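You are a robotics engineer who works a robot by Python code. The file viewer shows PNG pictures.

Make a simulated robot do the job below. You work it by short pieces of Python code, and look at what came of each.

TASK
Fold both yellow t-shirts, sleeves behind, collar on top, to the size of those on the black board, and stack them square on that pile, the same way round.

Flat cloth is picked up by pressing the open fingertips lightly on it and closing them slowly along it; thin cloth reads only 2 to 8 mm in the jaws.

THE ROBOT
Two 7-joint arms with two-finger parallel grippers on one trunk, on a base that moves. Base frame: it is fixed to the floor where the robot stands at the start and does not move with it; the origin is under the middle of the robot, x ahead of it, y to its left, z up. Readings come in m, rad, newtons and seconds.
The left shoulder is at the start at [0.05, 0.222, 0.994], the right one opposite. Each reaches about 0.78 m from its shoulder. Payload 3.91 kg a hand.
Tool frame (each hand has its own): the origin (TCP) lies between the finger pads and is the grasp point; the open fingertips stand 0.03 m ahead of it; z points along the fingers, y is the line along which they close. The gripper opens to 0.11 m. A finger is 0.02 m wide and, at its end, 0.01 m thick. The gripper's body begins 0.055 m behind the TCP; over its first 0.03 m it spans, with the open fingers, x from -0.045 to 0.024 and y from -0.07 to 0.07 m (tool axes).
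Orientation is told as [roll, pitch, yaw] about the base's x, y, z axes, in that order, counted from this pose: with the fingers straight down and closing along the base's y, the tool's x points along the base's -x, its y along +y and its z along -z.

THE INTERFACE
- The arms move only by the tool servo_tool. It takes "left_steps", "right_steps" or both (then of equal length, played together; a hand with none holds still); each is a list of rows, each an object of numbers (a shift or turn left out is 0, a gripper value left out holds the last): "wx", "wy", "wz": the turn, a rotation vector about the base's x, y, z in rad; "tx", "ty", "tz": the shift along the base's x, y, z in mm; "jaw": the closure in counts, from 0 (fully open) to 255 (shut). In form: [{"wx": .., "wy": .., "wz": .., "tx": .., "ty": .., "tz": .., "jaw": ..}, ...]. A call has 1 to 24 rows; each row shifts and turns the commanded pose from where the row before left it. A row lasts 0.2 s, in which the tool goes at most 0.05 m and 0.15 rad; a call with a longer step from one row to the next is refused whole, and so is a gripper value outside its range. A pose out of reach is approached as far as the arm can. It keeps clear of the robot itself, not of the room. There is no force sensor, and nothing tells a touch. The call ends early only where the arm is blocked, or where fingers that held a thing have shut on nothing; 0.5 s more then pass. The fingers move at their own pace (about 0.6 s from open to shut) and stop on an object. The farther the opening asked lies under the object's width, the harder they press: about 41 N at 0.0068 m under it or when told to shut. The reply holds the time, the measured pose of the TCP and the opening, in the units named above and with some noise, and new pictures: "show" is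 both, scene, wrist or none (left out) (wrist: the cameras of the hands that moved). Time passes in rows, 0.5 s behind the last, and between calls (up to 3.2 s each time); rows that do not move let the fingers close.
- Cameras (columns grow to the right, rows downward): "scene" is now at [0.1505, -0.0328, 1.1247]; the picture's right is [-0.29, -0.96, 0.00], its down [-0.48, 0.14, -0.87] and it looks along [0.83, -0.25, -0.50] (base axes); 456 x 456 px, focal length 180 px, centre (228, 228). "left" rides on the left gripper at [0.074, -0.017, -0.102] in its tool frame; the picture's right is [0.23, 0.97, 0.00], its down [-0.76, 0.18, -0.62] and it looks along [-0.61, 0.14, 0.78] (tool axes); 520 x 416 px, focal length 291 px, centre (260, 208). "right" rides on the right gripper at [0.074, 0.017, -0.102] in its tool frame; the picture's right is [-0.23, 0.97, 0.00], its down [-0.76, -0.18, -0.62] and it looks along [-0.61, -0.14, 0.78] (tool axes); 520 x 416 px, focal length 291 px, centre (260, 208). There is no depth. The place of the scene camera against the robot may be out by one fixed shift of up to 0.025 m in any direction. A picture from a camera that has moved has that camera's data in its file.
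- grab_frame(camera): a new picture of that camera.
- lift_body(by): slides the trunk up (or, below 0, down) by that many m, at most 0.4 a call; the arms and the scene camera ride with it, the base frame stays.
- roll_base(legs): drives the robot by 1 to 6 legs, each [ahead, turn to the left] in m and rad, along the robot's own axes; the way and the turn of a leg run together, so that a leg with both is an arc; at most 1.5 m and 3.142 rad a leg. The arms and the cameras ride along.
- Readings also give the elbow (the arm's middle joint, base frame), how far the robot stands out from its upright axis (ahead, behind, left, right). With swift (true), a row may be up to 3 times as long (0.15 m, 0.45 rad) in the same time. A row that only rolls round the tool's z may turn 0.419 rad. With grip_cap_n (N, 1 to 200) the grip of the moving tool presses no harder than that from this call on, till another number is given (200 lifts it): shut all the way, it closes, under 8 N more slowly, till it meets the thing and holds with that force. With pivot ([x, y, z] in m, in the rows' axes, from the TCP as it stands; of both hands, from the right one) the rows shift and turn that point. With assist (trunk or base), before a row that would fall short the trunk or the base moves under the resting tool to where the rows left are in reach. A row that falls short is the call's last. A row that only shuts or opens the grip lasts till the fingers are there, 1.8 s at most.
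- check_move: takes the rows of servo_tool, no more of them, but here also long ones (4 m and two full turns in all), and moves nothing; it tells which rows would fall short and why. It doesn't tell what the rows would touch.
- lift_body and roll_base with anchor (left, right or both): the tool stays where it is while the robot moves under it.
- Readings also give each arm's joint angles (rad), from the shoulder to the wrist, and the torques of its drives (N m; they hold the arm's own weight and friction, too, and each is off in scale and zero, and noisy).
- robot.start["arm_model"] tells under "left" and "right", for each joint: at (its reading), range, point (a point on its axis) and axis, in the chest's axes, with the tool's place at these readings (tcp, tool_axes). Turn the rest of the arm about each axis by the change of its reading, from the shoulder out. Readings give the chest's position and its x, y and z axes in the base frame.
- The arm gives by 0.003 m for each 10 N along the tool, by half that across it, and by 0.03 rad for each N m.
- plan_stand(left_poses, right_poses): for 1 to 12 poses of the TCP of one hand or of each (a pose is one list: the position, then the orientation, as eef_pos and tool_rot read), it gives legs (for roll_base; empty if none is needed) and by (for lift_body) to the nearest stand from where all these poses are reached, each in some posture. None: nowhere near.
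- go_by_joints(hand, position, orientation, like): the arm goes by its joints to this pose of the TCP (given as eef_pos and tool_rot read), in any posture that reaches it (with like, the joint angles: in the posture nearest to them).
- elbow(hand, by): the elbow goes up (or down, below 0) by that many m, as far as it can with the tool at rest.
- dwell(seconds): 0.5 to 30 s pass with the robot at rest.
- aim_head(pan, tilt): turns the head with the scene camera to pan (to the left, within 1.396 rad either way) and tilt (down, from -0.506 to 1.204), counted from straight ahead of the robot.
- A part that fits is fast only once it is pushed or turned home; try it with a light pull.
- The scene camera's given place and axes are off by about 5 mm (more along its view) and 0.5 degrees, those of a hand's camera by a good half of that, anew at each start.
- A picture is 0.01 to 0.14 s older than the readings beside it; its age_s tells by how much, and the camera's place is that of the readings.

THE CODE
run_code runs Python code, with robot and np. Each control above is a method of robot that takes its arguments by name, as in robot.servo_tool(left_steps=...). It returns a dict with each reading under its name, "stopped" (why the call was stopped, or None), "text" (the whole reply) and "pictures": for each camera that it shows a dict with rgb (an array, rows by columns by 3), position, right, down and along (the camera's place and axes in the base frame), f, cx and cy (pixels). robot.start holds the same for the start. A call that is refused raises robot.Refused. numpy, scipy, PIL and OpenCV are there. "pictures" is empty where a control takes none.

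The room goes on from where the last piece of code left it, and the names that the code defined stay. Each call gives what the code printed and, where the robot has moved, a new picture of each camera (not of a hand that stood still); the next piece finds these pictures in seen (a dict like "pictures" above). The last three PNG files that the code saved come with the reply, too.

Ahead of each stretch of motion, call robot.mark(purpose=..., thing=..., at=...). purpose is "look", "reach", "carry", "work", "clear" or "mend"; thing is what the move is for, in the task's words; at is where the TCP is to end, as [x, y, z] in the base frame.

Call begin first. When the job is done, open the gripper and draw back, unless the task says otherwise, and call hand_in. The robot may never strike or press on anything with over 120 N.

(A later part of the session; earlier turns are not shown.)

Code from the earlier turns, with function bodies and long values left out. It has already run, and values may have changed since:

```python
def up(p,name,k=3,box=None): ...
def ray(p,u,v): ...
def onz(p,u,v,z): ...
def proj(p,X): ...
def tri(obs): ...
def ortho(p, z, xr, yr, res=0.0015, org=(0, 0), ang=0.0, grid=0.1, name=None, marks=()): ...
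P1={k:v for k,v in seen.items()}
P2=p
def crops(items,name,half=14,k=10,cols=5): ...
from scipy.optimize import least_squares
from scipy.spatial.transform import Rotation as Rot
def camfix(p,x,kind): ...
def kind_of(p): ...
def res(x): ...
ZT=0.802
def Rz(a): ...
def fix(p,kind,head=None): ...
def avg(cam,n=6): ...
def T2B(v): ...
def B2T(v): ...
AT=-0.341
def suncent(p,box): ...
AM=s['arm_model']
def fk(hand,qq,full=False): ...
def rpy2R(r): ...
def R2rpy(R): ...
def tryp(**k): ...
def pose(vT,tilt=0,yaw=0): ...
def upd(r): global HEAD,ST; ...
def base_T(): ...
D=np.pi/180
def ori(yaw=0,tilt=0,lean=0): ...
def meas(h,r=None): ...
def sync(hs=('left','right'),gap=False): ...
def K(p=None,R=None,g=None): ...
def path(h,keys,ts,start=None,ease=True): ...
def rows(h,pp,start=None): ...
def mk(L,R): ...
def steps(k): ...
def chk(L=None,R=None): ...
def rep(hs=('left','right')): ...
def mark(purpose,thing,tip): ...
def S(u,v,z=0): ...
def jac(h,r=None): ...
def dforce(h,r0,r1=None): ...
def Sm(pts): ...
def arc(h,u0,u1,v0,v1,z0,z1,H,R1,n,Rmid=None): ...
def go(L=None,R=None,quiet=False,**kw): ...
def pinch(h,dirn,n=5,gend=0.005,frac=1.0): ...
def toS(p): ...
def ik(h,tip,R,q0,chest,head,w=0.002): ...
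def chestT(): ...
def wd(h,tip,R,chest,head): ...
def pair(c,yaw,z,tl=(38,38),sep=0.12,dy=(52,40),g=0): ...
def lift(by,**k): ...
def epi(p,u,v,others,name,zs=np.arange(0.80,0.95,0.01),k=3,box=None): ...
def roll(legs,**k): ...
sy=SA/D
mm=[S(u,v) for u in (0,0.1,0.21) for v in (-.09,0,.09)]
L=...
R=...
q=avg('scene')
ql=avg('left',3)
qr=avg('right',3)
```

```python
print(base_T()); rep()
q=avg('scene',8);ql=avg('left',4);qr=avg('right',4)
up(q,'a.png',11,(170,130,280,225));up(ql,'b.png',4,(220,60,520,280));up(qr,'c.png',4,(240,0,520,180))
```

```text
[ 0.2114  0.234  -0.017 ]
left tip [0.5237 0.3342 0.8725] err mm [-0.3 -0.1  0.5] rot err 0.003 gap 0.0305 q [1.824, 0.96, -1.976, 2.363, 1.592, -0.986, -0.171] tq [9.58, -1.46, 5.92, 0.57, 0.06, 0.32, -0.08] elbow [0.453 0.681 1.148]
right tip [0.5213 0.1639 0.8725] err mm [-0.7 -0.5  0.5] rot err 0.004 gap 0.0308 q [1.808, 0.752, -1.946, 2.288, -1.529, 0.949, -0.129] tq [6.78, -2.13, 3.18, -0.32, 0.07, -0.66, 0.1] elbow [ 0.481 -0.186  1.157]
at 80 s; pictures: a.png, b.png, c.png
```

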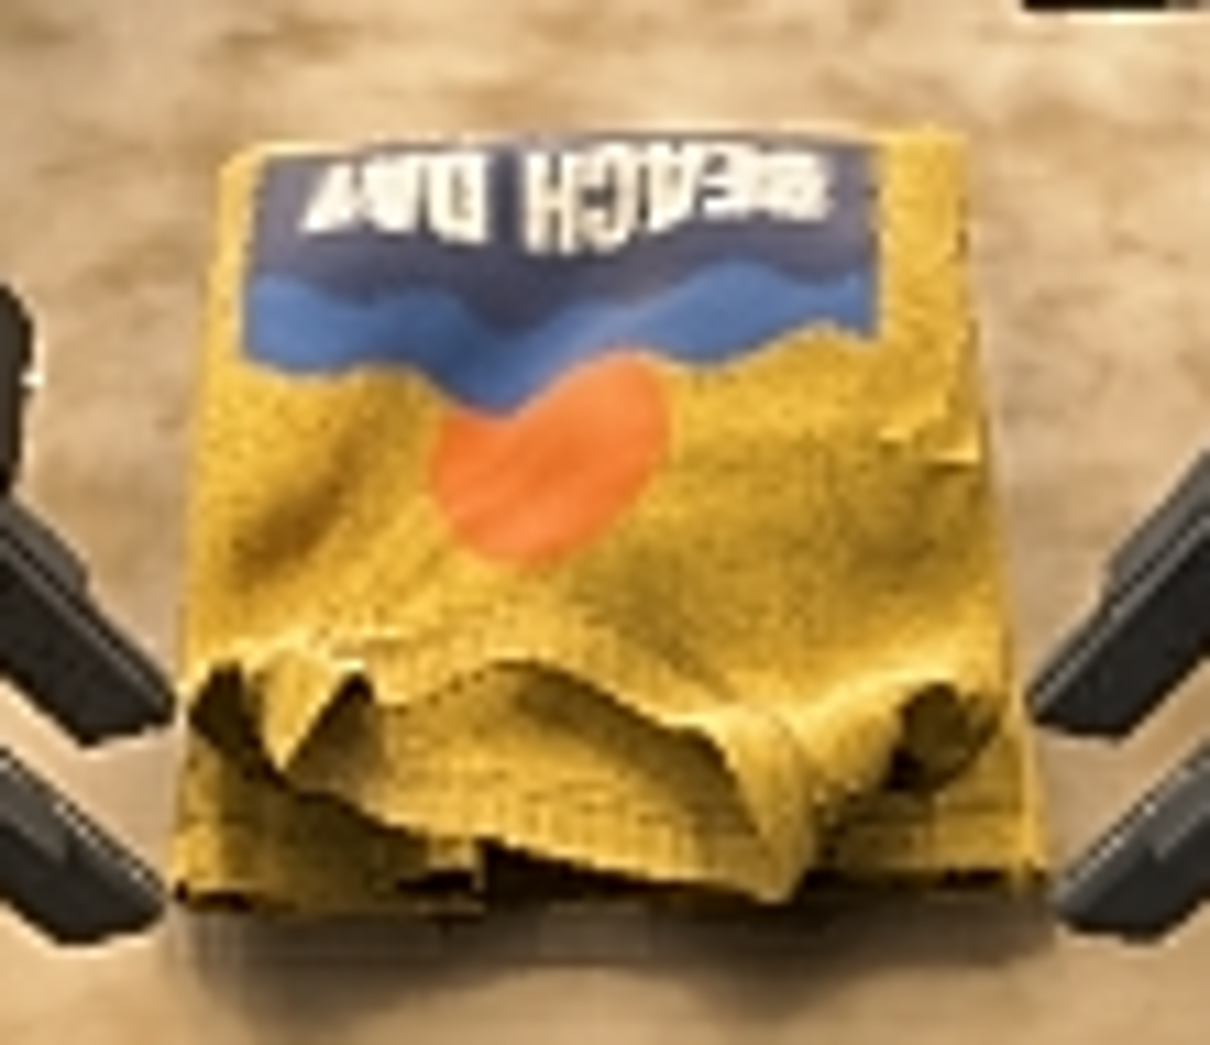

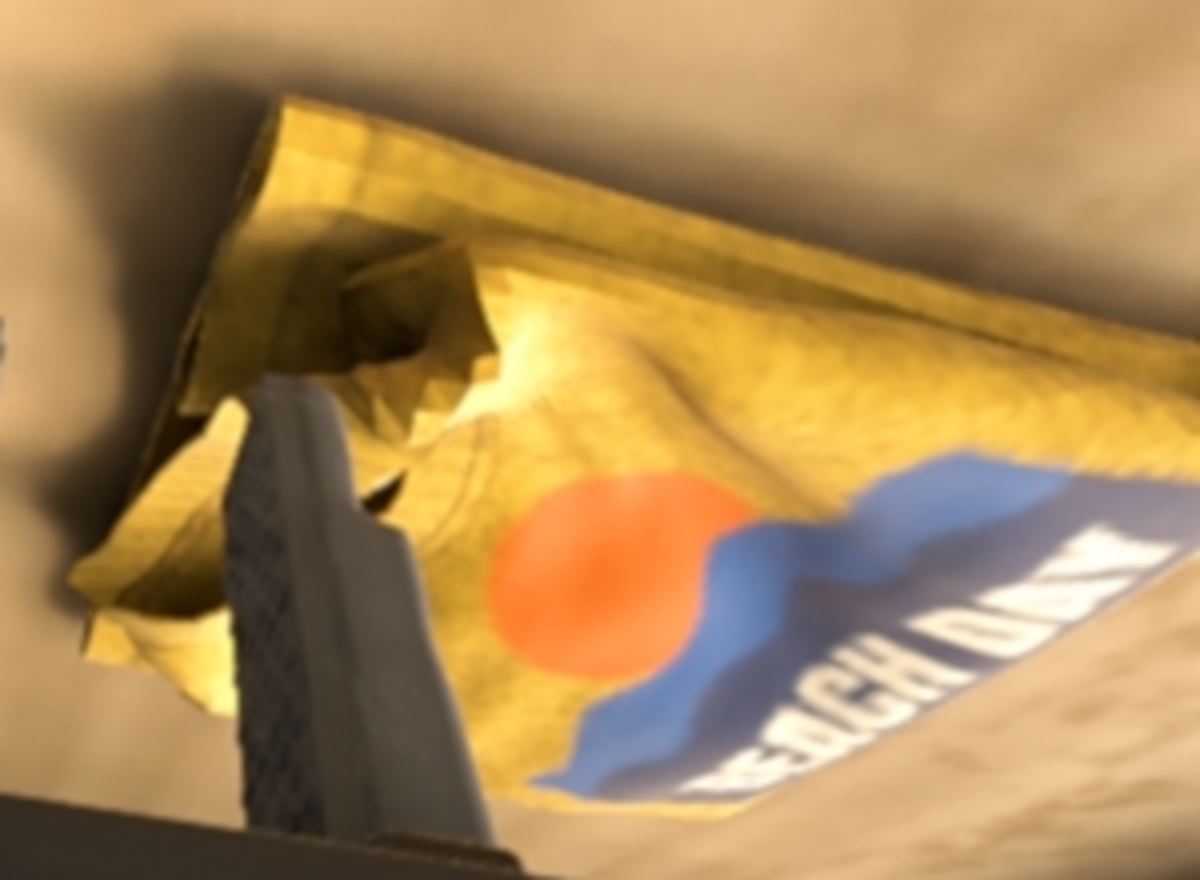

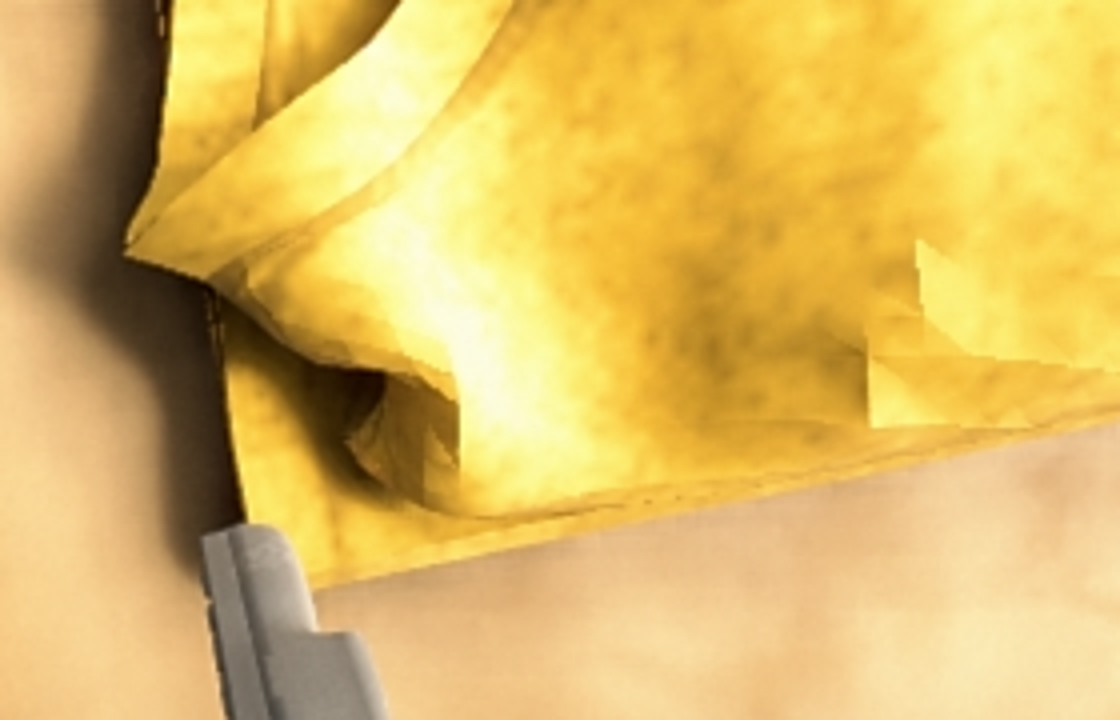

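```python
C0=np.array([0.652,0.249])
def Pz(xy,h): return np.r_[xy[0],xy[1],ZT+h]
R=path('right',[K(Pz((0.61,0.215),0.075),ori(-28,-5),0.07),K(Pz(C0,0.04),ori(0),0.09),K(Pz(C0,0.005))],[9,14,18])
L=path('left',[K(Pz((0.58,0.45),0.12),ori(-88,20),0.045)],[8])
chk(L,R)
mark('reach','folded t-shirt, to turn it',R[-1][0])
go(L,R)
```

```text
{'left_steps': (np.float64(22.6), np.float64(0.002), 18), 'right_steps': (np.float64(15.6), np.float64(0.144), 18)}
every row is in reach
t 84.5 chest [0.2776, 0.1463, 1.1082]
left tip [0.5793 0.4497 0.9223] err mm [-0.7 -0.3  0.3] rot err 0.004 gap 0.0445 q [1.95, 1.276, -1.923, 2.129, 1.901, -1.253, -0.728] tq [8.53, -2.34, 6.94, -0.03, 0.31, 0.2, -0.11] elbow [0.372 0.73  1.14 ]
right tip [0.6521 0.2492 0.8104] err mm [0.1 0.2 3.4] rot err 0.005 gap 0.0907 q [1.627, 0.094, -1.908, 1.429, -1.468, 1.255, -1.852] tq [7.69, -0.2, 1.76, -0.11, 0.23, -0.16, 0.15] elbow [ 0.556 -0.007  1.118]
at 85 s; pictures: scene, right, left
```

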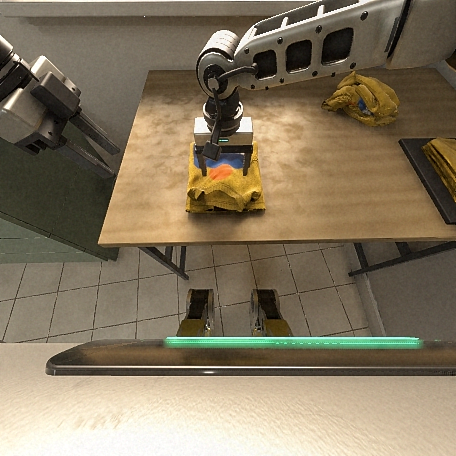

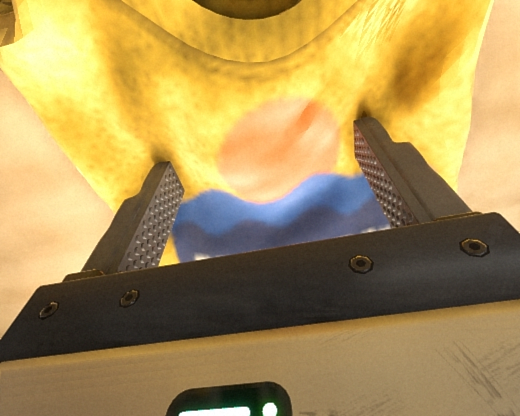

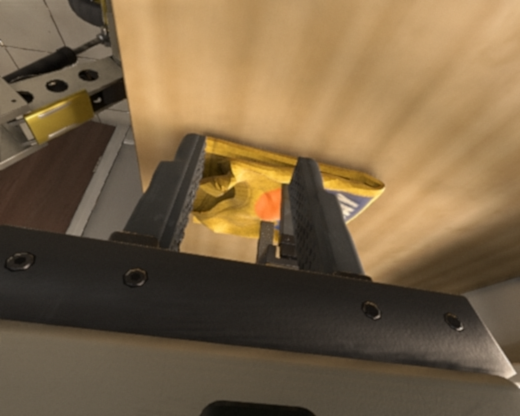

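```python
C1=np.array([0.645,-0.01])
mark('work','turn the folded t-shirt collar away',Pz(C1,0.008))
R=path('right',[K(Pz(C0,0.0078))],[1])
R+=path('right',[K(Pz(C0+(C1-C0)*25/180,0.0078),ori(-25))],[5],start=R[-1])
go(None,R)
q=avg('scene',4)
ortho(q,ZT+0.012,(0.48,0.85),(0.03,0.4),res=0.0005,ang=AT,name='c.png',grid=0.05);
```

```text
t 86.1 chest [0.2777, 0.1462, 1.1081]
right tip [0.6512 0.2136 0.8117] err mm [0.1 0.5 1.9] rot err 0.006 gap 0.0907 q [1.651, 0.204, -1.927, 1.527, -1.473, 1.241, -1.435] tq [8.51, 0.01, 2.55, -0.34, 0.21, 0.26, 0.11] elbow [ 0.553 -0.04   1.125]
at 86 s; pictures: scene, right, c.png
```

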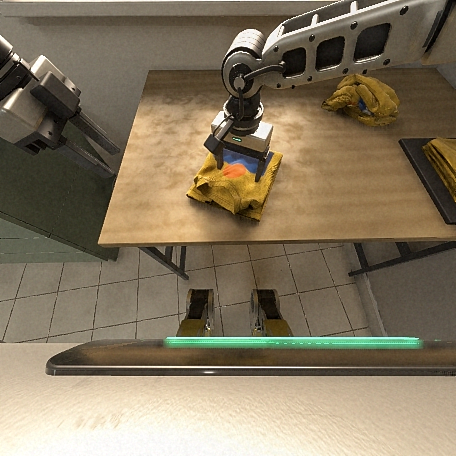

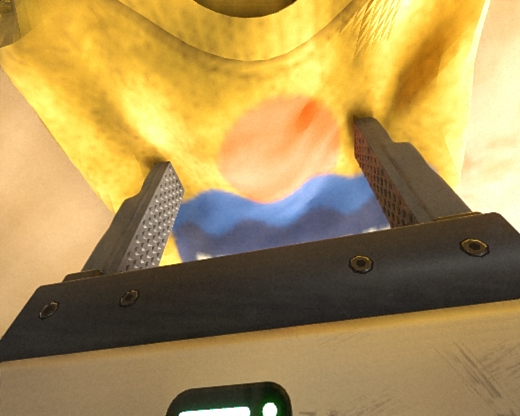

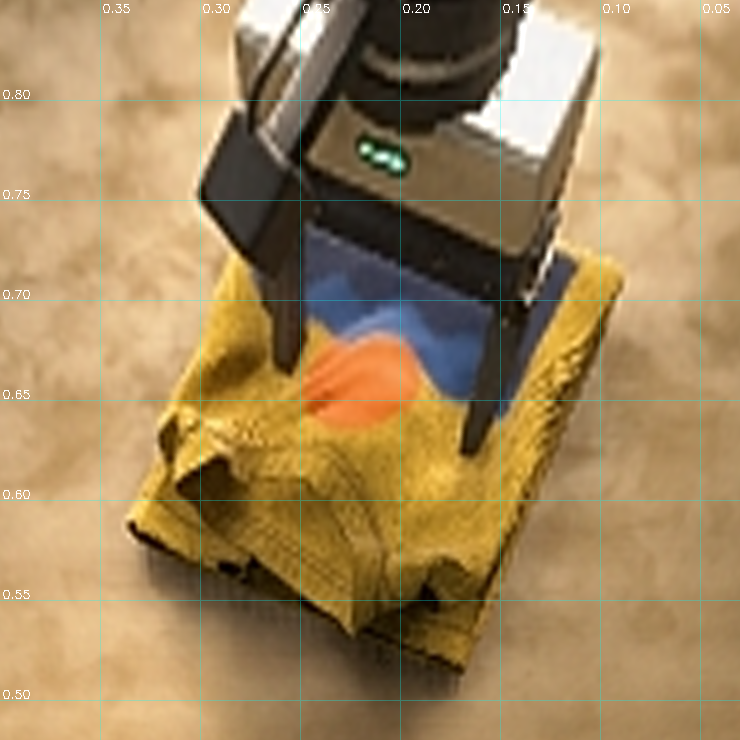

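```python
R=path('right',[K(Pz(C0+(C1-C0)*100/180,0.008),ori(-100)),K(Pz(C1,0.008),ori(-179.5))],[10,21],ease=False)
R+=path('right',[K(Pz(C1,0.008)),K(Pz(C1,0.045))],[1,3],start=R[-1],ease=False)
chk(None,R)
go(None,R)
q=avg('scene',4);qr=avg('right',3)
ortho(q,ZT+0.012,(0.48,0.85),(-0.2,0.2),res=0.0005,ang=AT,name='c.png',grid=0.05);
```

```text
{'right_steps': (np.float64(18.5), np.float64(0.131), 24)}
every row is in reach
t 91.3 chest [0.2779, 0.146, 1.1071]
right tip [ 0.6442 -0.0112  0.8473] err mm [-0.8 -1.2  0.3] rot err 0.002 gap 0.0899 q [1.897, 0.845, -2.133, 1.834, -1.436, 1.218, 0.874] tq [8.86, -3.21, 3.54, -0.9, 0.14, 0.05, 0.01] elbow [ 0.457 -0.208  1.164]
at 92 s; pictures: scene, right, c.png
```

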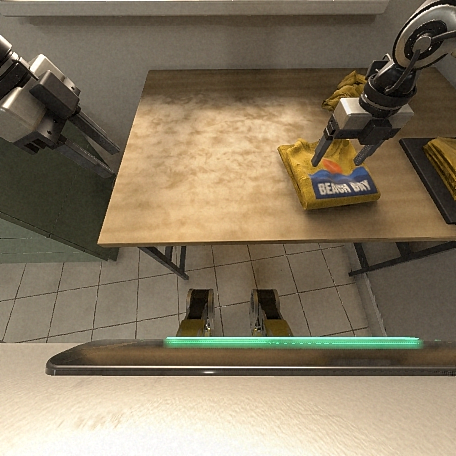

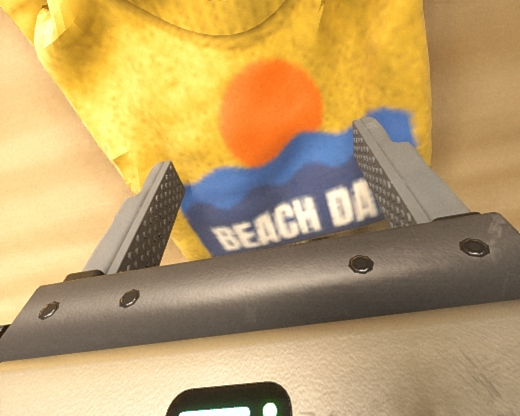

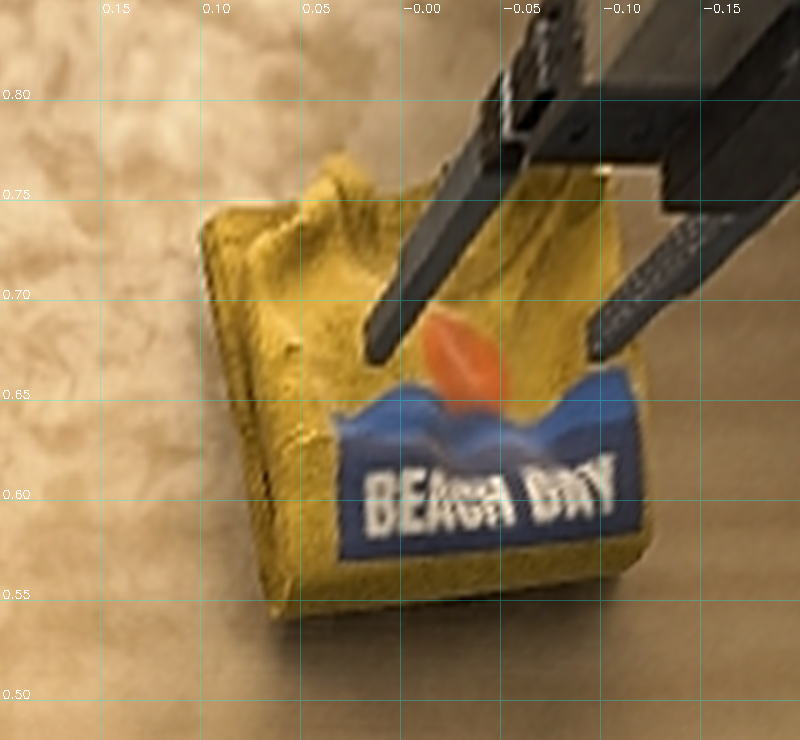

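```python
q1=fix(P1['scene'],'scene',0.0);q2=fix(P2,'scene',0.0)
for p_,pts in ((q2,[(335,300),(334,320),(333,345)]),(q1,[(322,323),(332,350),(345,388)])):
    print([np.round(B2T(onz(p_,u,v,0.0))[:2],3) for u,v in pts])
up(q2,'a.png',6,(280,230,456,360));up(q1,'b.png',5,(280,120,456,430))
```

```text
[array([ 0.409, -0.601]), array([ 0.284, -0.607]), array([ 0.143, -0.615])]
[array([ 0.458, -0.606]), array([ 0.308, -0.612]), array([ 0.134, -0.613])]
at 92 s; pictures: a.png, b.png
```

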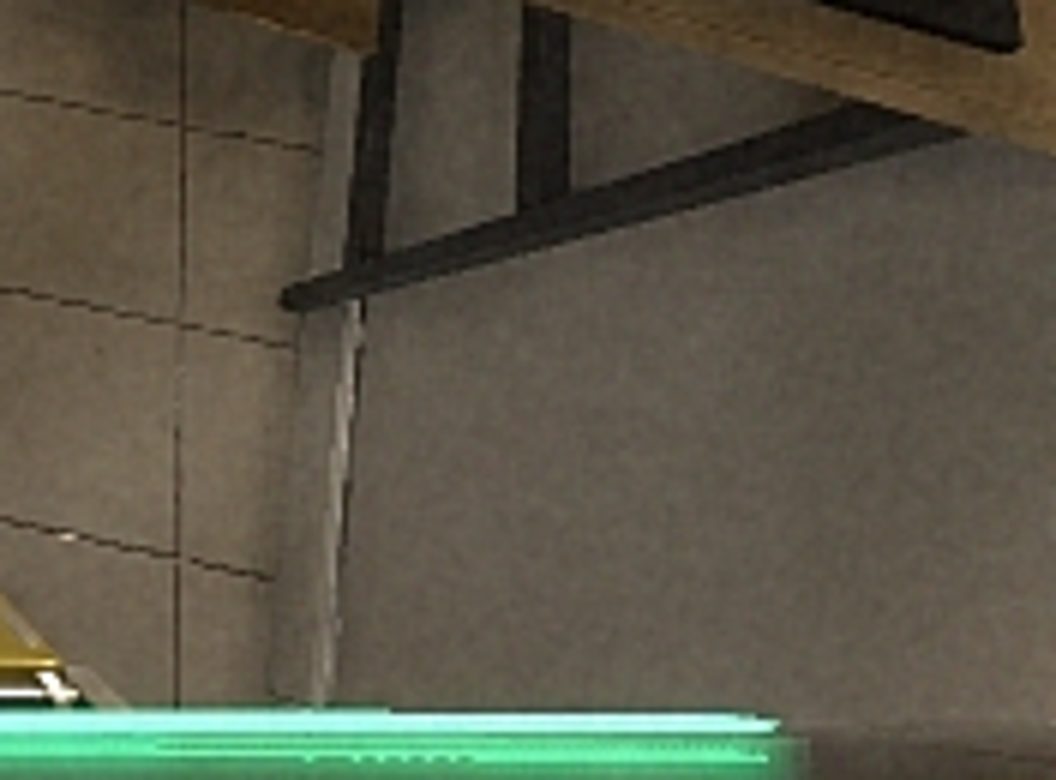

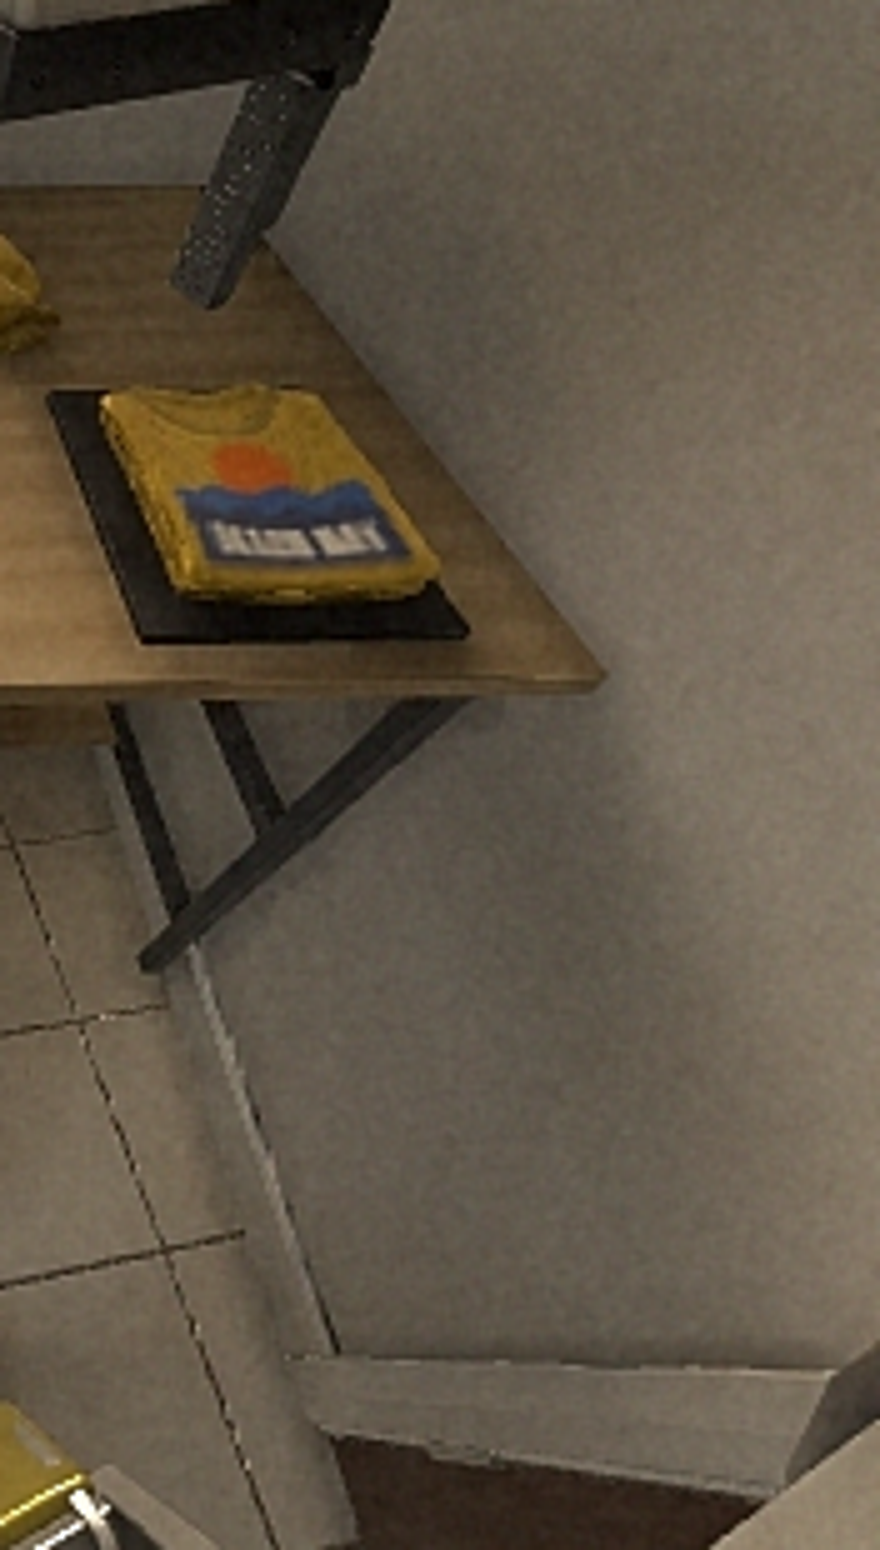

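```python
b=base_T();goal=np.array([0.265,0.03,-18*D])
def via(pT,R_):   # pose that, after the drive, will stand at pT
    a=b[2]-goal[2]
    return np.r_[b[:2]+Rz(a)[:2,:2]@(np.array(pT[:2])-goal[:2]),pT[2]],Rz(a)@R_
pL,RL=via((0.66,0.13,0.93),ori(-85,25));pR,RR=via((0.69,-0.10,0.93),ori(-90,-15))
L=path('left',[K(pL,RL,0.045)],[16]);R=path('right',[K(Pz((0.66,0.02),0.09),ori(-150,-4),0.07),K(pR,RR,0.045)],[5,16])
chk(L,R)
def simlegs(b,legs):
    x=np.array(b,float)
    for d,t in legs:
        c=d*(np.sinc(t/2/np.pi));x+=[c*np.cos(x[2]+t/2),c*np.sin(x[2]+t/2),t]
    return x
def f(v): return simlegs(b,[[-0.06,-np.pi/2-b[2]],[v[0],0],[v[1],np.pi/2+goal[2]]])[:2]-goal[:2]
v=least_squares(f,[0.1,0.1]).x
legs=[[-0.06,float(-np.pi/2-b[2])],[float(v[0]),0.0],[float(v[1]),float(np.pi/2+goal[2])]];print(legs)
mark('reach','collar corners of the folded t-shirt',(0.69,-0.10,1.03))
go(L,R);r=lift(0.10)
```

```text
{'left_steps': (np.float64(2.1), np.float64(0.03), 16), 'right_steps': (np.float64(24.4), np.float64(0.151), 16)}
every row is in reach
[[-0.06, -1.5537963267948967], [0.11660195488952989, 0.0], [0.16646666722225212, 1.2566370614359172]]
t 95.1 chest [0.2779, 0.146, 1.1074]
left tip [0.5594 0.4452 0.9303] err mm [-0.5 -0.1  0.3] rot err 0.006 gap 0.0445 q [1.969, 1.435, -1.895, 2.321, 1.787, -1.175, -0.318] tq [7.09, -2.28, 6.5, -0.06, 0.22, 0.35, -0.17] elbow [0.329 0.743 1.124]
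right tip [0.6555 0.2337 0.9298] err mm [-0.4 -0.4 -0.2] rot err 0.002 gap 0.0448 q [1.778, 0.332, -1.735, 1.536, -1.196, 1.286, -0.742] tq [9.58, -0.11, 3.8, -0.44, 0.19, -0.55, 0.02] elbow [ 0.539 -0.076  1.164]
None [0.278, 0.146, 1.2068] [0.51, 0.29, 0.58, 0.36] [0.2775, 0.1498, -0.358]
left tip [0.5594 0.4448 1.0298] err mm [0. 0. 0.] rot err 0.0 gap 0.0445 q [2.005, 1.433, -1.936, 2.321, 1.791, -1.168, -0.318] tq [7.46, -2.47, 6.86, 0.14, 0.27, 0.31, -0.11] elbow [0.329 0.743 1.225]
right tip [0.6551 0.2336 1.0295] err mm [0. 0. 0.] rot err 0.0 gap 0.0448 q [1.789, 0.332, -1.749, 1.539, -1.185, 1.278, -0.742] tq [10.23, -0.69, 4.17, -0.67, 0.38, -0.28, 0.04] elbow [ 0.539 -0.076  1.266]
at 97 s; pictures: scene, right, left
```

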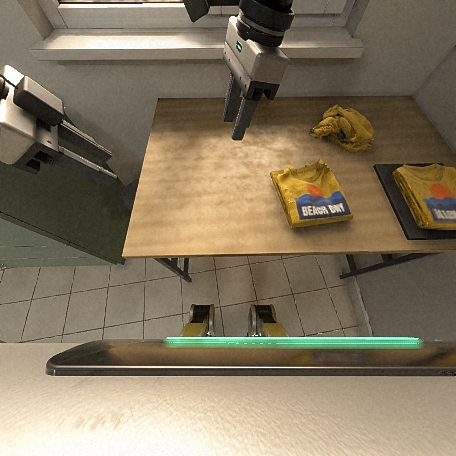

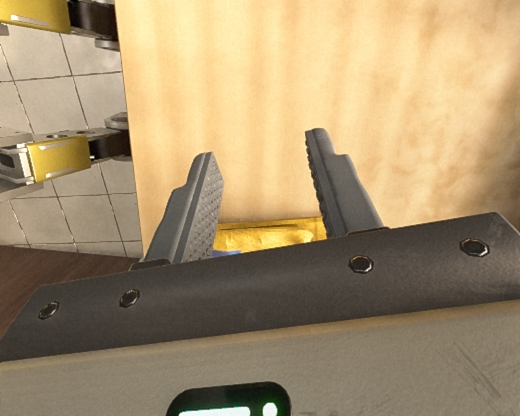

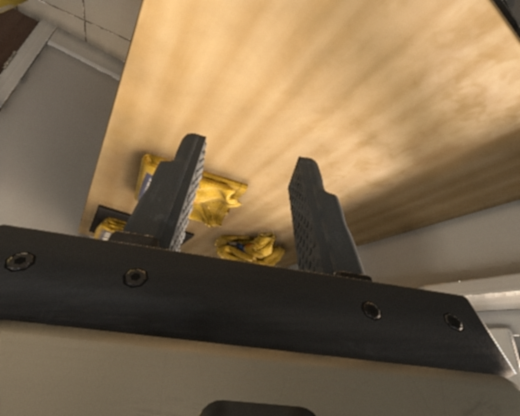

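```python
qA=avg('scene',6)
r=roll(legs)
q=avg('scene',8);ql=avg('left',3);qr=avg('right',3)
rep()
ortho(q,ZT+0.012,(0.45,1.15),(-0.6,0.25),res=0.0007,ang=AT,name='a.png',grid=0.05);
ortho(qA,ZT+0.012,(0.45,1.15),(-0.6,0.25),res=0.0007,ang=AT,name='b.png',grid=0.05);
```

```text
None [] [ 0.2703  0.0274 -0.316 ] [0.51, 0.29, 0.58, 0.36]
left moved [ 102.  -312.7    0.6] 0.0445
right moved [  36.3 -331.5    0.9] 0.0448
left tip [0.6614 0.132  1.0304] err mm [0. 0. 0.] rot err 0.0 gap 0.0445 q [2.002, 1.435, -1.93, 2.32, 1.791, -1.166, -0.316] tq [6.66, -3.15, 6.49, -0.01, 0.15, 0.39, -0.08] elbow [0.526 0.484 1.225]
right tip [ 0.6915 -0.0979  1.0304] err mm [0. 0. 0.] rot err 0.0 gap 0.0448 q [1.789, 0.333, -1.745, 1.539, -1.185, 1.279, -0.742] tq [9.75, -0.32, 4.08, -0.74, 0.23, -0.5, 0.05] elbow [ 0.491 -0.361  1.266]
at 105 s; pictures: scene, right, left, a.png, b.png
```

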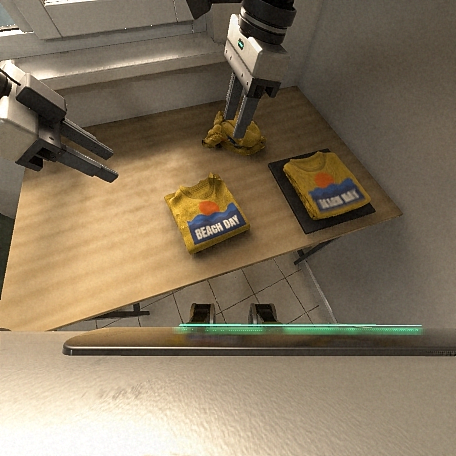

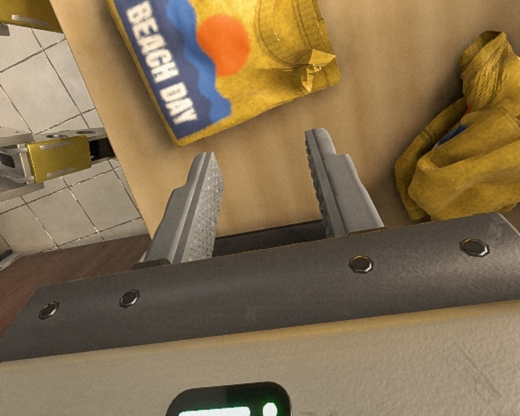

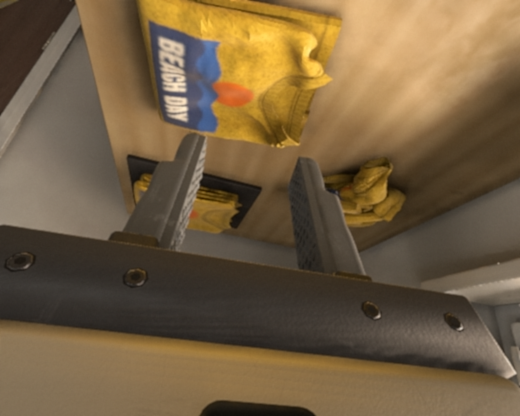

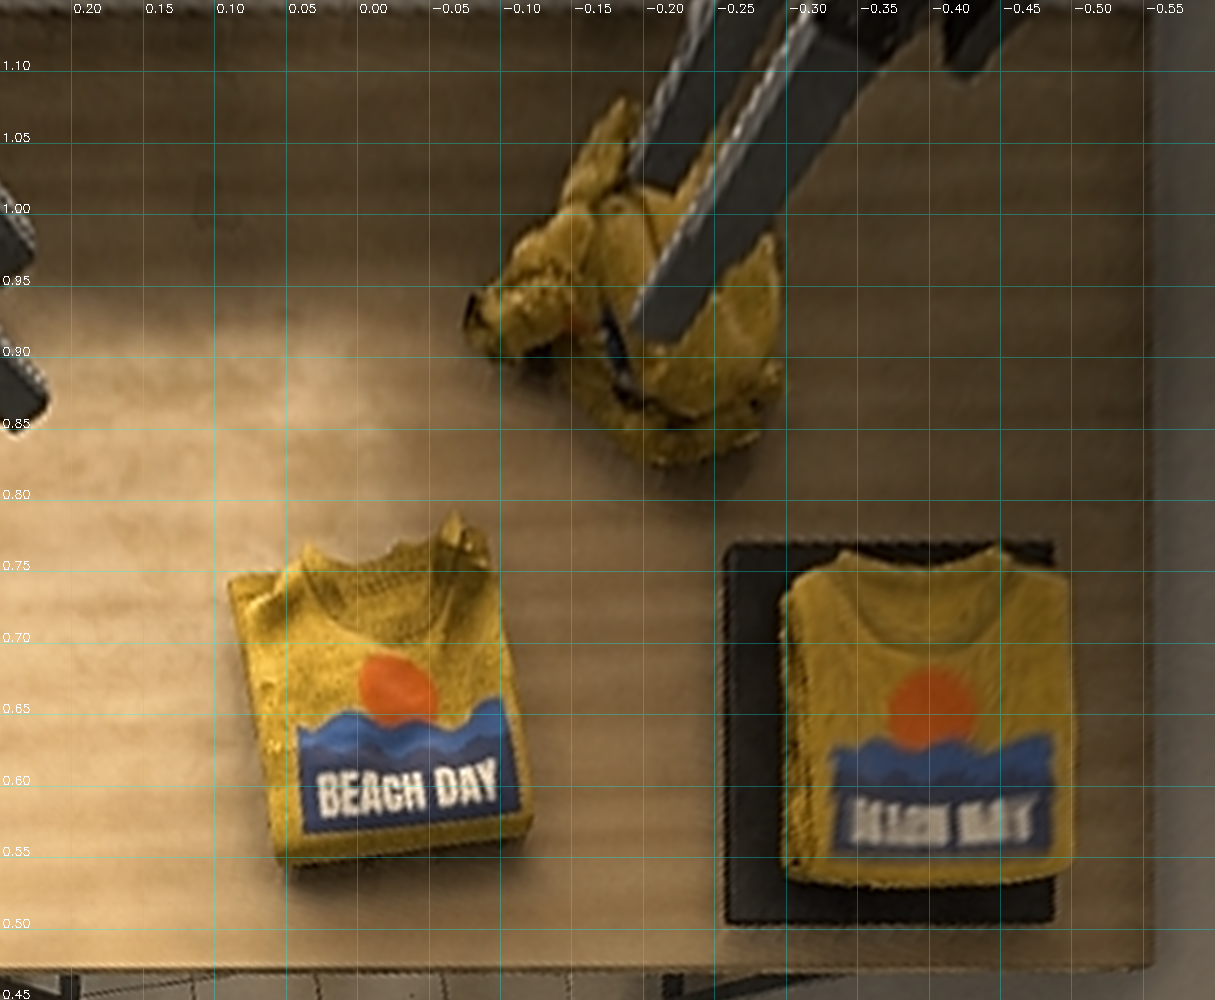

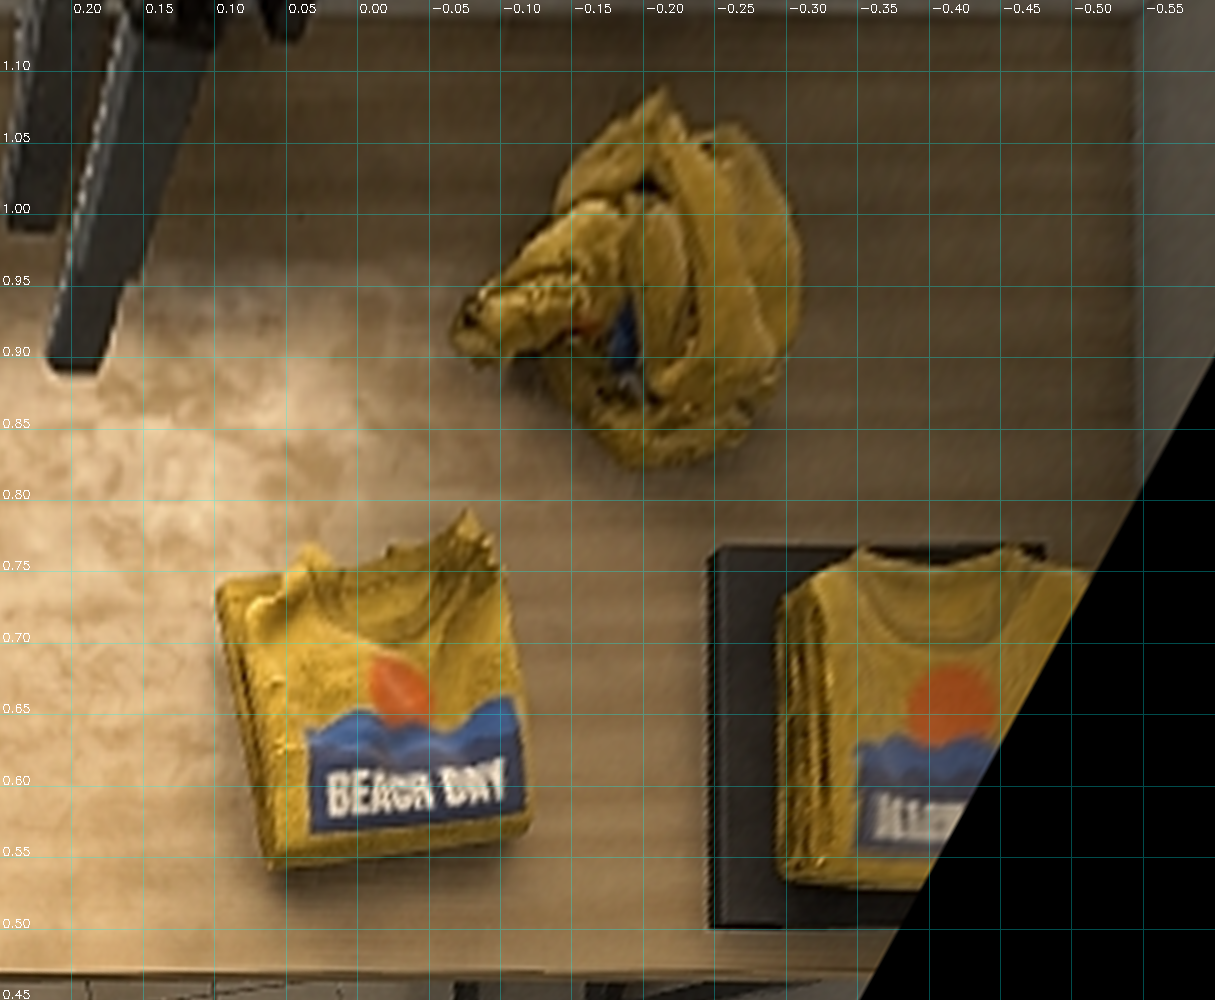

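```python
ortho(ql,ZT+0.008,(0.52,0.82),(-0.15,0.13),res=0.0004,ang=AT,name='a.png',grid=0.02);
ortho(qr,ZT+0.008,(0.52,0.82),(-0.15,0.13),res=0.0004,ang=AT,name='b.png',grid=0.02);
up(qr,'c.png',6,(220,0,380,130))
o=[(q,)+suncent(q,(195,197,222,220))[:2],(ql,)+suncent(ql,(208,75,258,112))[:2],(qr,)+suncent(qr,(192,10,255,80))[:2]]
X,e=tri(o);print(B2T(X),e)
```

```text
[ 0.6553 -0.0204  0.8264] [np.float64(0.007057128451588165), np.float64(0.003819153889849108), np.float64(0.004034460961323262)]
at 105 s; pictures: a.png, b.png, c.png
```

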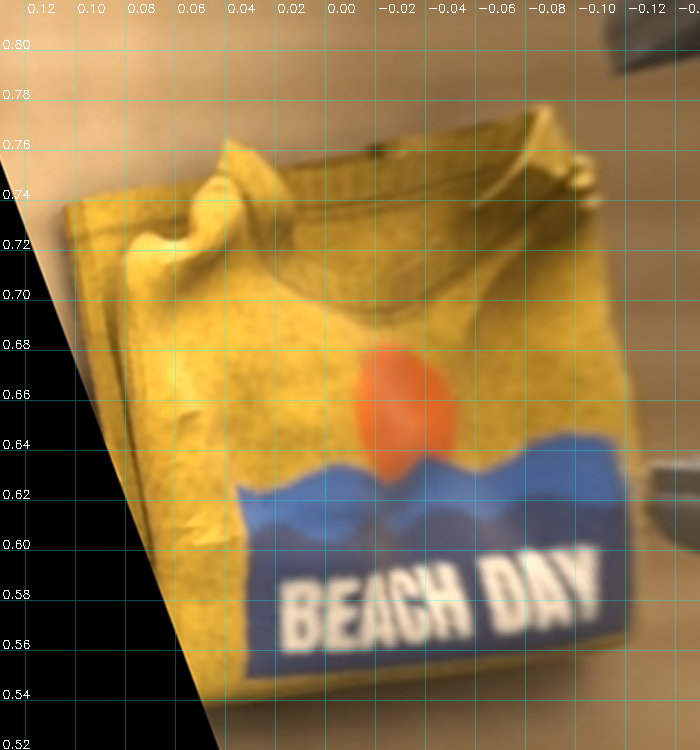

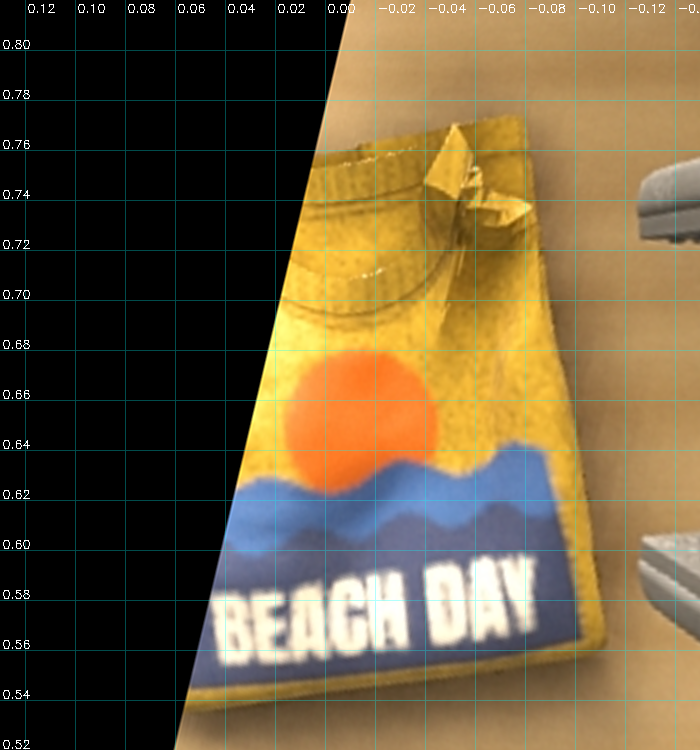

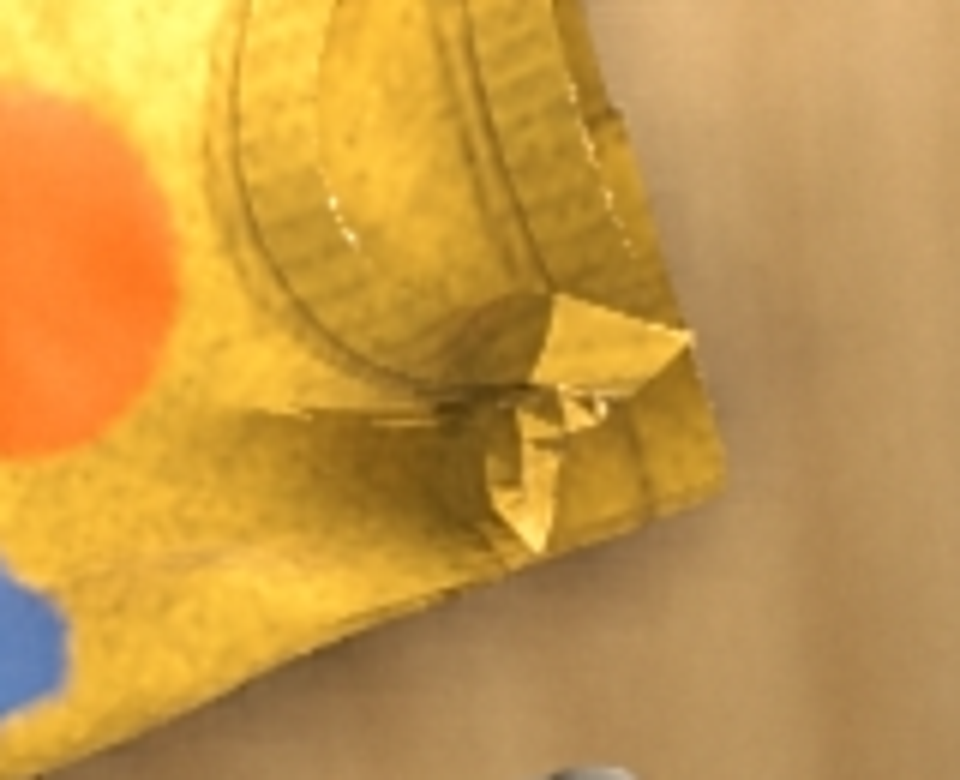

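```python
SO=np.array([0.7565,0.0125]);SA=9.5*D;sy=9.5
TL,TR=22,-12
Rl=ori(sy-90,TL,-6);Rr=ori(sy-90,TR,-6)
gl=(-0.034,0.054);gr=(-0.036,-0.068)
L=path('left',[K(S(gl[0]-0.01,gl[1]+0.015,0.11),Rl,0.05),K(S(*gl,0.05),Rl,0.05)],[6,10])
R=path('right',[K(S(gr[0]-0.01,gr[1]-0.01,0.11),Rr,0.052),K(S(*gr,0.05),Rr,0.052)],[6,10])
chk(L,R)
def two(x,y,z,yaw=0,ln=-6,tl=None):
    tl=tl or (TL,TR);e=Rz(yaw*D)
    c=np.array([x,y,z]);return (c+e@[0,0.054,0],ori(yaw-90,tl[0],ln),0),(c+e@[-0.002,-0.068,0],ori(yaw-90,tl[1],ln),0)
seq=[two(0.70,0.0,0.81,9),two(0.62,-0.01,0.95,9),two(0.6,-0.1,1.04,5),two(0.56,-0.373,1.03),two(0.6,-0.373,0.97),two(0.685,-0.373,0.862),two(0.75,-0.373,0.865),two(0.74,-0.36,0.95)]
chk([L[-1]]+[a for a,b in seq],[R[-1]]+[b for a,b in seq])
qq=np.array(ST['right_joint angles'])
for a,b_ in seq:
    qq,e,pts=ik('right',b_[0],b_[1],qq,chestT(),base_T()[2]);print(np.round(qq,2),round(e,4),pts[3],pts[5])
```

```text
{'left_steps': (np.float64(27.6), np.float64(0.03), 10), 'right_steps': (np.float64(25.1), np.float64(0.046), 10)}
every row is in reach
{'left_steps': (np.float64(275.3), np.float64(0.133), 9), 'right_steps': (np.float64(277.5), np.float64(0.203), 9)}
left hand would fall short: row 8, 9 (row 8: joint 2 at its end (1 is at the shoulder); short by 0.06 m and 0.0 rad; no clear posture reaches the last pose from here; it does with the base 0.2 m ahead and 0.0 to the left; with assist the robot looks for a place from which the rows are in reach)
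right hand would fall short: row 8, 9 (row 8: the arm is stretched; short by 0.028 m and 0.0 rad; another posture of the arm reaches the last pose; with assist the robot looks for a place from which the rows are in reach)
[ 1.36 -0.   -1.92  1.   -1.32  1.15 -1.09] 0.0 [ 0.5272 -0.2706  1.1373] [ 0.738  -0.1092  1.024 ]
[ 1.68  0.28 -1.84  1.67 -1.27  1.23 -0.73] 0.0 [ 0.5013 -0.3517  1.2324] [ 0.6581 -0.1192  1.164 ]
[ 1.85  0.6  -1.76  1.84 -1.13  1.41 -0.79] 0.0 [ 0.4335 -0.4217  1.274 ] [ 0.6303 -0.2116  1.254 ]
[ 1.86  1.15 -1.83  1.57 -1.24  1.66 -1.46] 0.0 [ 0.2919 -0.4925  1.2411] [ 0.5804 -0.4868  1.244 ]
[ 1.71  1.01 -1.86  1.41 -1.25  1.51 -1.52] 0.0 [ 0.3349 -0.4838  1.2259] [ 0.6204 -0.4868  1.184 ]
[ 1.43  0.61 -1.83  0.77 -1.21  1.39 -1.77] 0.0001 [ 0.438  -0.4241  1.1649] [ 0.7054 -0.4867  1.076 ]
[ 1.37  0.25 -1.79  0.14 -1.19  1.46 -2.01] 0.0178 [ 0.5016 -0.34    1.1442] [ 0.7494 -0.4752  1.0836]
[ 1.53  0.32 -1.8   0.31 -1.19  1.63 -1.9 ] 0.0001 [ 0.4959 -0.3617  1.1911] [ 0.7605 -0.4738  1.164 ]
at 105 s; pictures: scene
```

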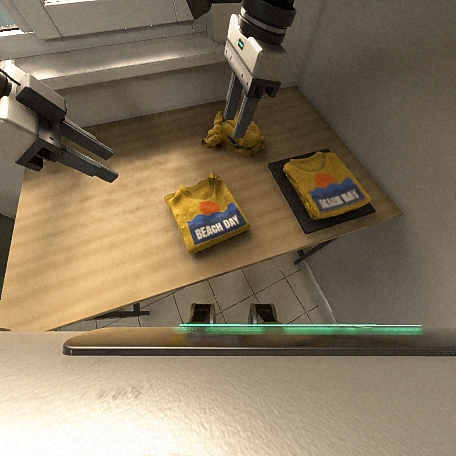

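```python
def family(h,tip,R_,q0,chest=None,head=None,q3s=np.arange(-1.5,-2.56,-0.15)):
    chest=chestT() if chest is None else chest;head=base_T()[2] if head is None else head
    lo,hi=np.array(AM[h]['range']).T;Rc=Rz(head);pt=Rc.T@(np.array(tip)-0.03*R_[:,2]-chest);Rt=Rc.T@R_
    x=np.array(q0,float)
    for q3 in q3s:
        def f(x):
            p_,Rr_=fk(h,x);return np.r_[p_-pt,0.2*Rot.from_matrix(Rr_@Rt.T).as_rotvec(),0.05*(x[2]-q3)]
        so=least_squares(f,x);x=so.x;pts=fk(h,x,True)[2]@Rc.T+chest
        print(np.round(x,2),'ok' if np.all((x>lo)&(x<hi)) and so.cost<1e-7 else 'NO',np.round(pts[3],3))
for tl,ln in ((-12,-6),(-3,-6),(-3,-15)):
    print(tl,ln);family('right',(0.555,-0.441,1.015),ori(-90,tl,ln),[1.86,1.15,-1.83,1.57,-1.24,1.66,-1.46])
```

```text
-12 -6
[ 1.57  1.17 -1.5   1.59 -1.35  1.72 -1.44] ok [ 0.29  -0.495  1.208]
[ 1.69  1.17 -1.65  1.59 -1.31  1.68 -1.45] ok [ 0.289 -0.495  1.221]
[ 1.8   1.17 -1.8   1.59 -1.26  1.63 -1.46] ok [ 0.289 -0.494  1.233]
[ 1.91  1.15 -1.95  1.59 -1.22  1.59 -1.48] ok [ 0.289 -0.492  1.246]
[ 2.02  1.13 -2.1   1.59 -1.17  1.54 -1.5 ] ok [ 0.29  -0.49   1.259]
[ 2.12  1.1  -2.25  1.59 -1.11  1.49 -1.52] ok [ 0.292 -0.487  1.274]
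[ 2.22  1.06 -2.4   1.59 -1.05  1.43 -1.55] ok [ 0.296 -0.482  1.291]
[ 2.31  1.   -2.55  1.59 -0.97  1.37 -1.59] ok [ 0.3   -0.474  1.309]
-3 -6
[ 1.58  1.16 -1.5   1.69 -1.48  1.74 -1.34] ok [ 0.293 -0.494  1.21 ]
[ 1.7   1.16 -1.65  1.69 -1.44  1.7  -1.35] ok [ 0.292 -0.494  1.223]
[ 1.82  1.15 -1.8   1.69 -1.4   1.65 -1.36] ok [ 0.292 -0.493  1.236]
[ 1.93  1.14 -1.95  1.69 -1.36  1.6  -1.37] ok [ 0.292 -0.491  1.25 ]
[ 2.04  1.12 -2.1   1.69 -1.31  1.54 -1.38] ok [ 0.293 -0.489  1.264]
[ 2.15  1.08 -2.25  1.69 -1.26  1.48 -1.4 ] ok [ 0.295 -0.485  1.28 ]
[ 2.25  1.04 -2.4   1.69 -1.19  1.42 -1.42] ok [ 0.298 -0.479  1.298]
[ 2.34  0.97 -2.55  1.69 -1.12  1.34 -1.45] ok [ 0.303 -0.471  1.318]
-3 -15
[ 1.57  1.05 -1.5   1.56 -1.47  1.89 -1.35] ok [ 0.326 -0.487  1.208]
[ 1.68  1.05 -1.65  1.56 -1.42  1.83 -1.36] ok [ 0.325 -0.487  1.223]
[ 1.78  1.04 -1.8   1.56 -1.36  1.77 -1.37] ok [ 0.325 -0.486  1.238]
[ 1.89  1.02 -1.95  1.56 -1.31  1.72 -1.39] ok [ 0.326 -0.483  1.253]
[ 1.99  1.   -2.1   1.56 -1.25  1.66 -1.4 ] ok [ 0.328 -0.48   1.269]
[ 2.09  0.96 -2.25  1.56 -1.18  1.59 -1.43] ok [ 0.33  -0.475  1.287]
[ 2.18  0.91 -2.4   1.56 -1.11  1.53 -1.46] ok [ 0.334 -0.467  1.305]
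[ 2.26  0.84 -2.55  1.56 -1.02  1.45 -1.5 ] ok [ 0.34  -0.457  1.325]
at 105 s; pictures: none, as the robot has not moved
```

```python
print([np.round(B2T(onz(q2,u,v,0.0))[:2],3) for u,v in [(333.7,255.3),(329.5,288),(325.5,326.5)]])
print([np.round(B2T(onz(q1,u,v,0.0))[:2],3) for u,v in [(303.4,285.5),(313.5,321),(329,366.5)]])
up(q,'a.png',6,(270,200,420,340))
def solve(h,tip,R_,q0,b,zc,q3):
    chest=np.array([b[0],b[1],zc]);lo,hi=np.array(AM[h]['range']).T;Rc=Rz(b[2]);pt=Rc.T@(np.array(tip)-0.03*R_[:,2]-chest);Rt=Rc.T@R_
    def f(x):
        p_,Rr_=fk(h,x);return np.r_[p_-pt,0.2*Rot.from_matrix(Rr_@Rt.T).as_rotvec(),0.002*(x[2]-q3)]
    so=least_squares(f,np.clip(q0,lo+.03,hi-.03),bounds=(lo+.02,hi-.02));pts=fk(h,so.x,True)[2]@Rc.T+chest
    return so.x,np.linalg.norm(so.fun[:6]),pts
for bb in ((0.27,0.027,-18),(0.27,0.027,-28),(0.22,0.043,-18),(0.19,0.053,-18)):
    b_=(bb[0],bb[1],bb[2]*D);print(bb)
    for x,z,ln in ((0.555,1.015,-6),(0.60,0.99,-6),(0.685,0.862,-6),(0.685,0.862,10)):
        a,c_=two(x,-0.373,z,0,ln,(26,-8))
        ql_,el,pl_=solve('left',a[0],a[1],[1.5,-0.1,-2.0,1.1,1.5,-0.9,0.5],b_,1.207,-2.0)
        qr_,er,pr_=solve('right',c_[0],c_[1],[1.8,1.1,-1.9,1.5,-1.2,1.6,-1.4],b_,1.207,-2.3)
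        print('  ',x,ln,'L',round(el,3),np.round(ql_[[1,3]],2),'R',round(er,3),np.round(qr_[3],2),pr_[3])
```

```text
[array([ 0.72, -0.56]), array([ 0.474, -0.557]), array([ 0.229, -0.56 ])]
[array([ 0.72, -0.56]), array([ 0.471, -0.553]), array([ 0.228, -0.562])]
(0.27, 0.027, -18)
   0.555 -6 L 0.0 [-0.28  1.34] R 0.0 1.65 [ 0.2916 -0.4857  1.2807]
   0.6 -6 L 0.0 [-0.25  1.21] R 0.0 1.47 [ 0.3422 -0.4729  1.2825]
   0.685 -6 L 0.0 [-0.32  0.65] R 0.0 0.88 [ 0.4523 -0.418   1.206 ]
   0.685 10 L 0.0 [-0.27  0.95] R 0.0 1.25 [ 0.3971 -0.4581  1.2236]
(0.27, 0.027, -28)
   0.555 -6 L 0.0 [-0.06  1.53] R 0.0 1.47 [ 0.2973 -0.4598  1.3069]
   0.6 -6 L 0.0 [-0.01  1.43] R 0.0 1.26 [ 0.3468 -0.4433  1.2931]
   0.685 -6 L 0.0 [-0.02  1.01] R 0.0 0.36 [ 0.454  -0.3583  1.163 ]
   0.685 10 L 0.0 [-0.02  1.21] R 0.0 1.0 [ 0.3951 -0.4264  1.2135]
(0.22, 0.043, -18)
   0.555 -6 L 0.0 [-0.3  1.1] R 0.0 1.39 [ 0.2937 -0.454   1.2905]
   0.6 -6 L 0.0 [-0.3   0.92] R 0.0 1.17 [ 0.3441 -0.4339  1.28  ]
   0.685 -6 L 0.021 [-0.38  0.36] R 0.007 0.14 [ 0.4522 -0.3276  1.1427]
   0.685 10 L 0.001 [-0.38  0.51] R 0.0 0.88 [ 0.3942 -0.4093  1.2049]
(0.19, 0.053, -18)
   0.555 -6 L 0.0 [-0.34  0.92] R 0.0 1.21 [ 0.296  -0.4306  1.2899]
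   0.6 -6 L 0.0 [-0.38  0.66] R 0.0 0.93 [ 0.3473 -0.4044  1.2701]
   0.685 -6 L 0.04 [-0.38  0.31] R 0.029 0.14 [ 0.4241 -0.3153  1.1451]
   0.685 10 L 0.019 [-0.38  0.44] R 0.0 0.51 [ 0.3964 -0.3642  1.1762]
at 105 s; pictures: a.png
```

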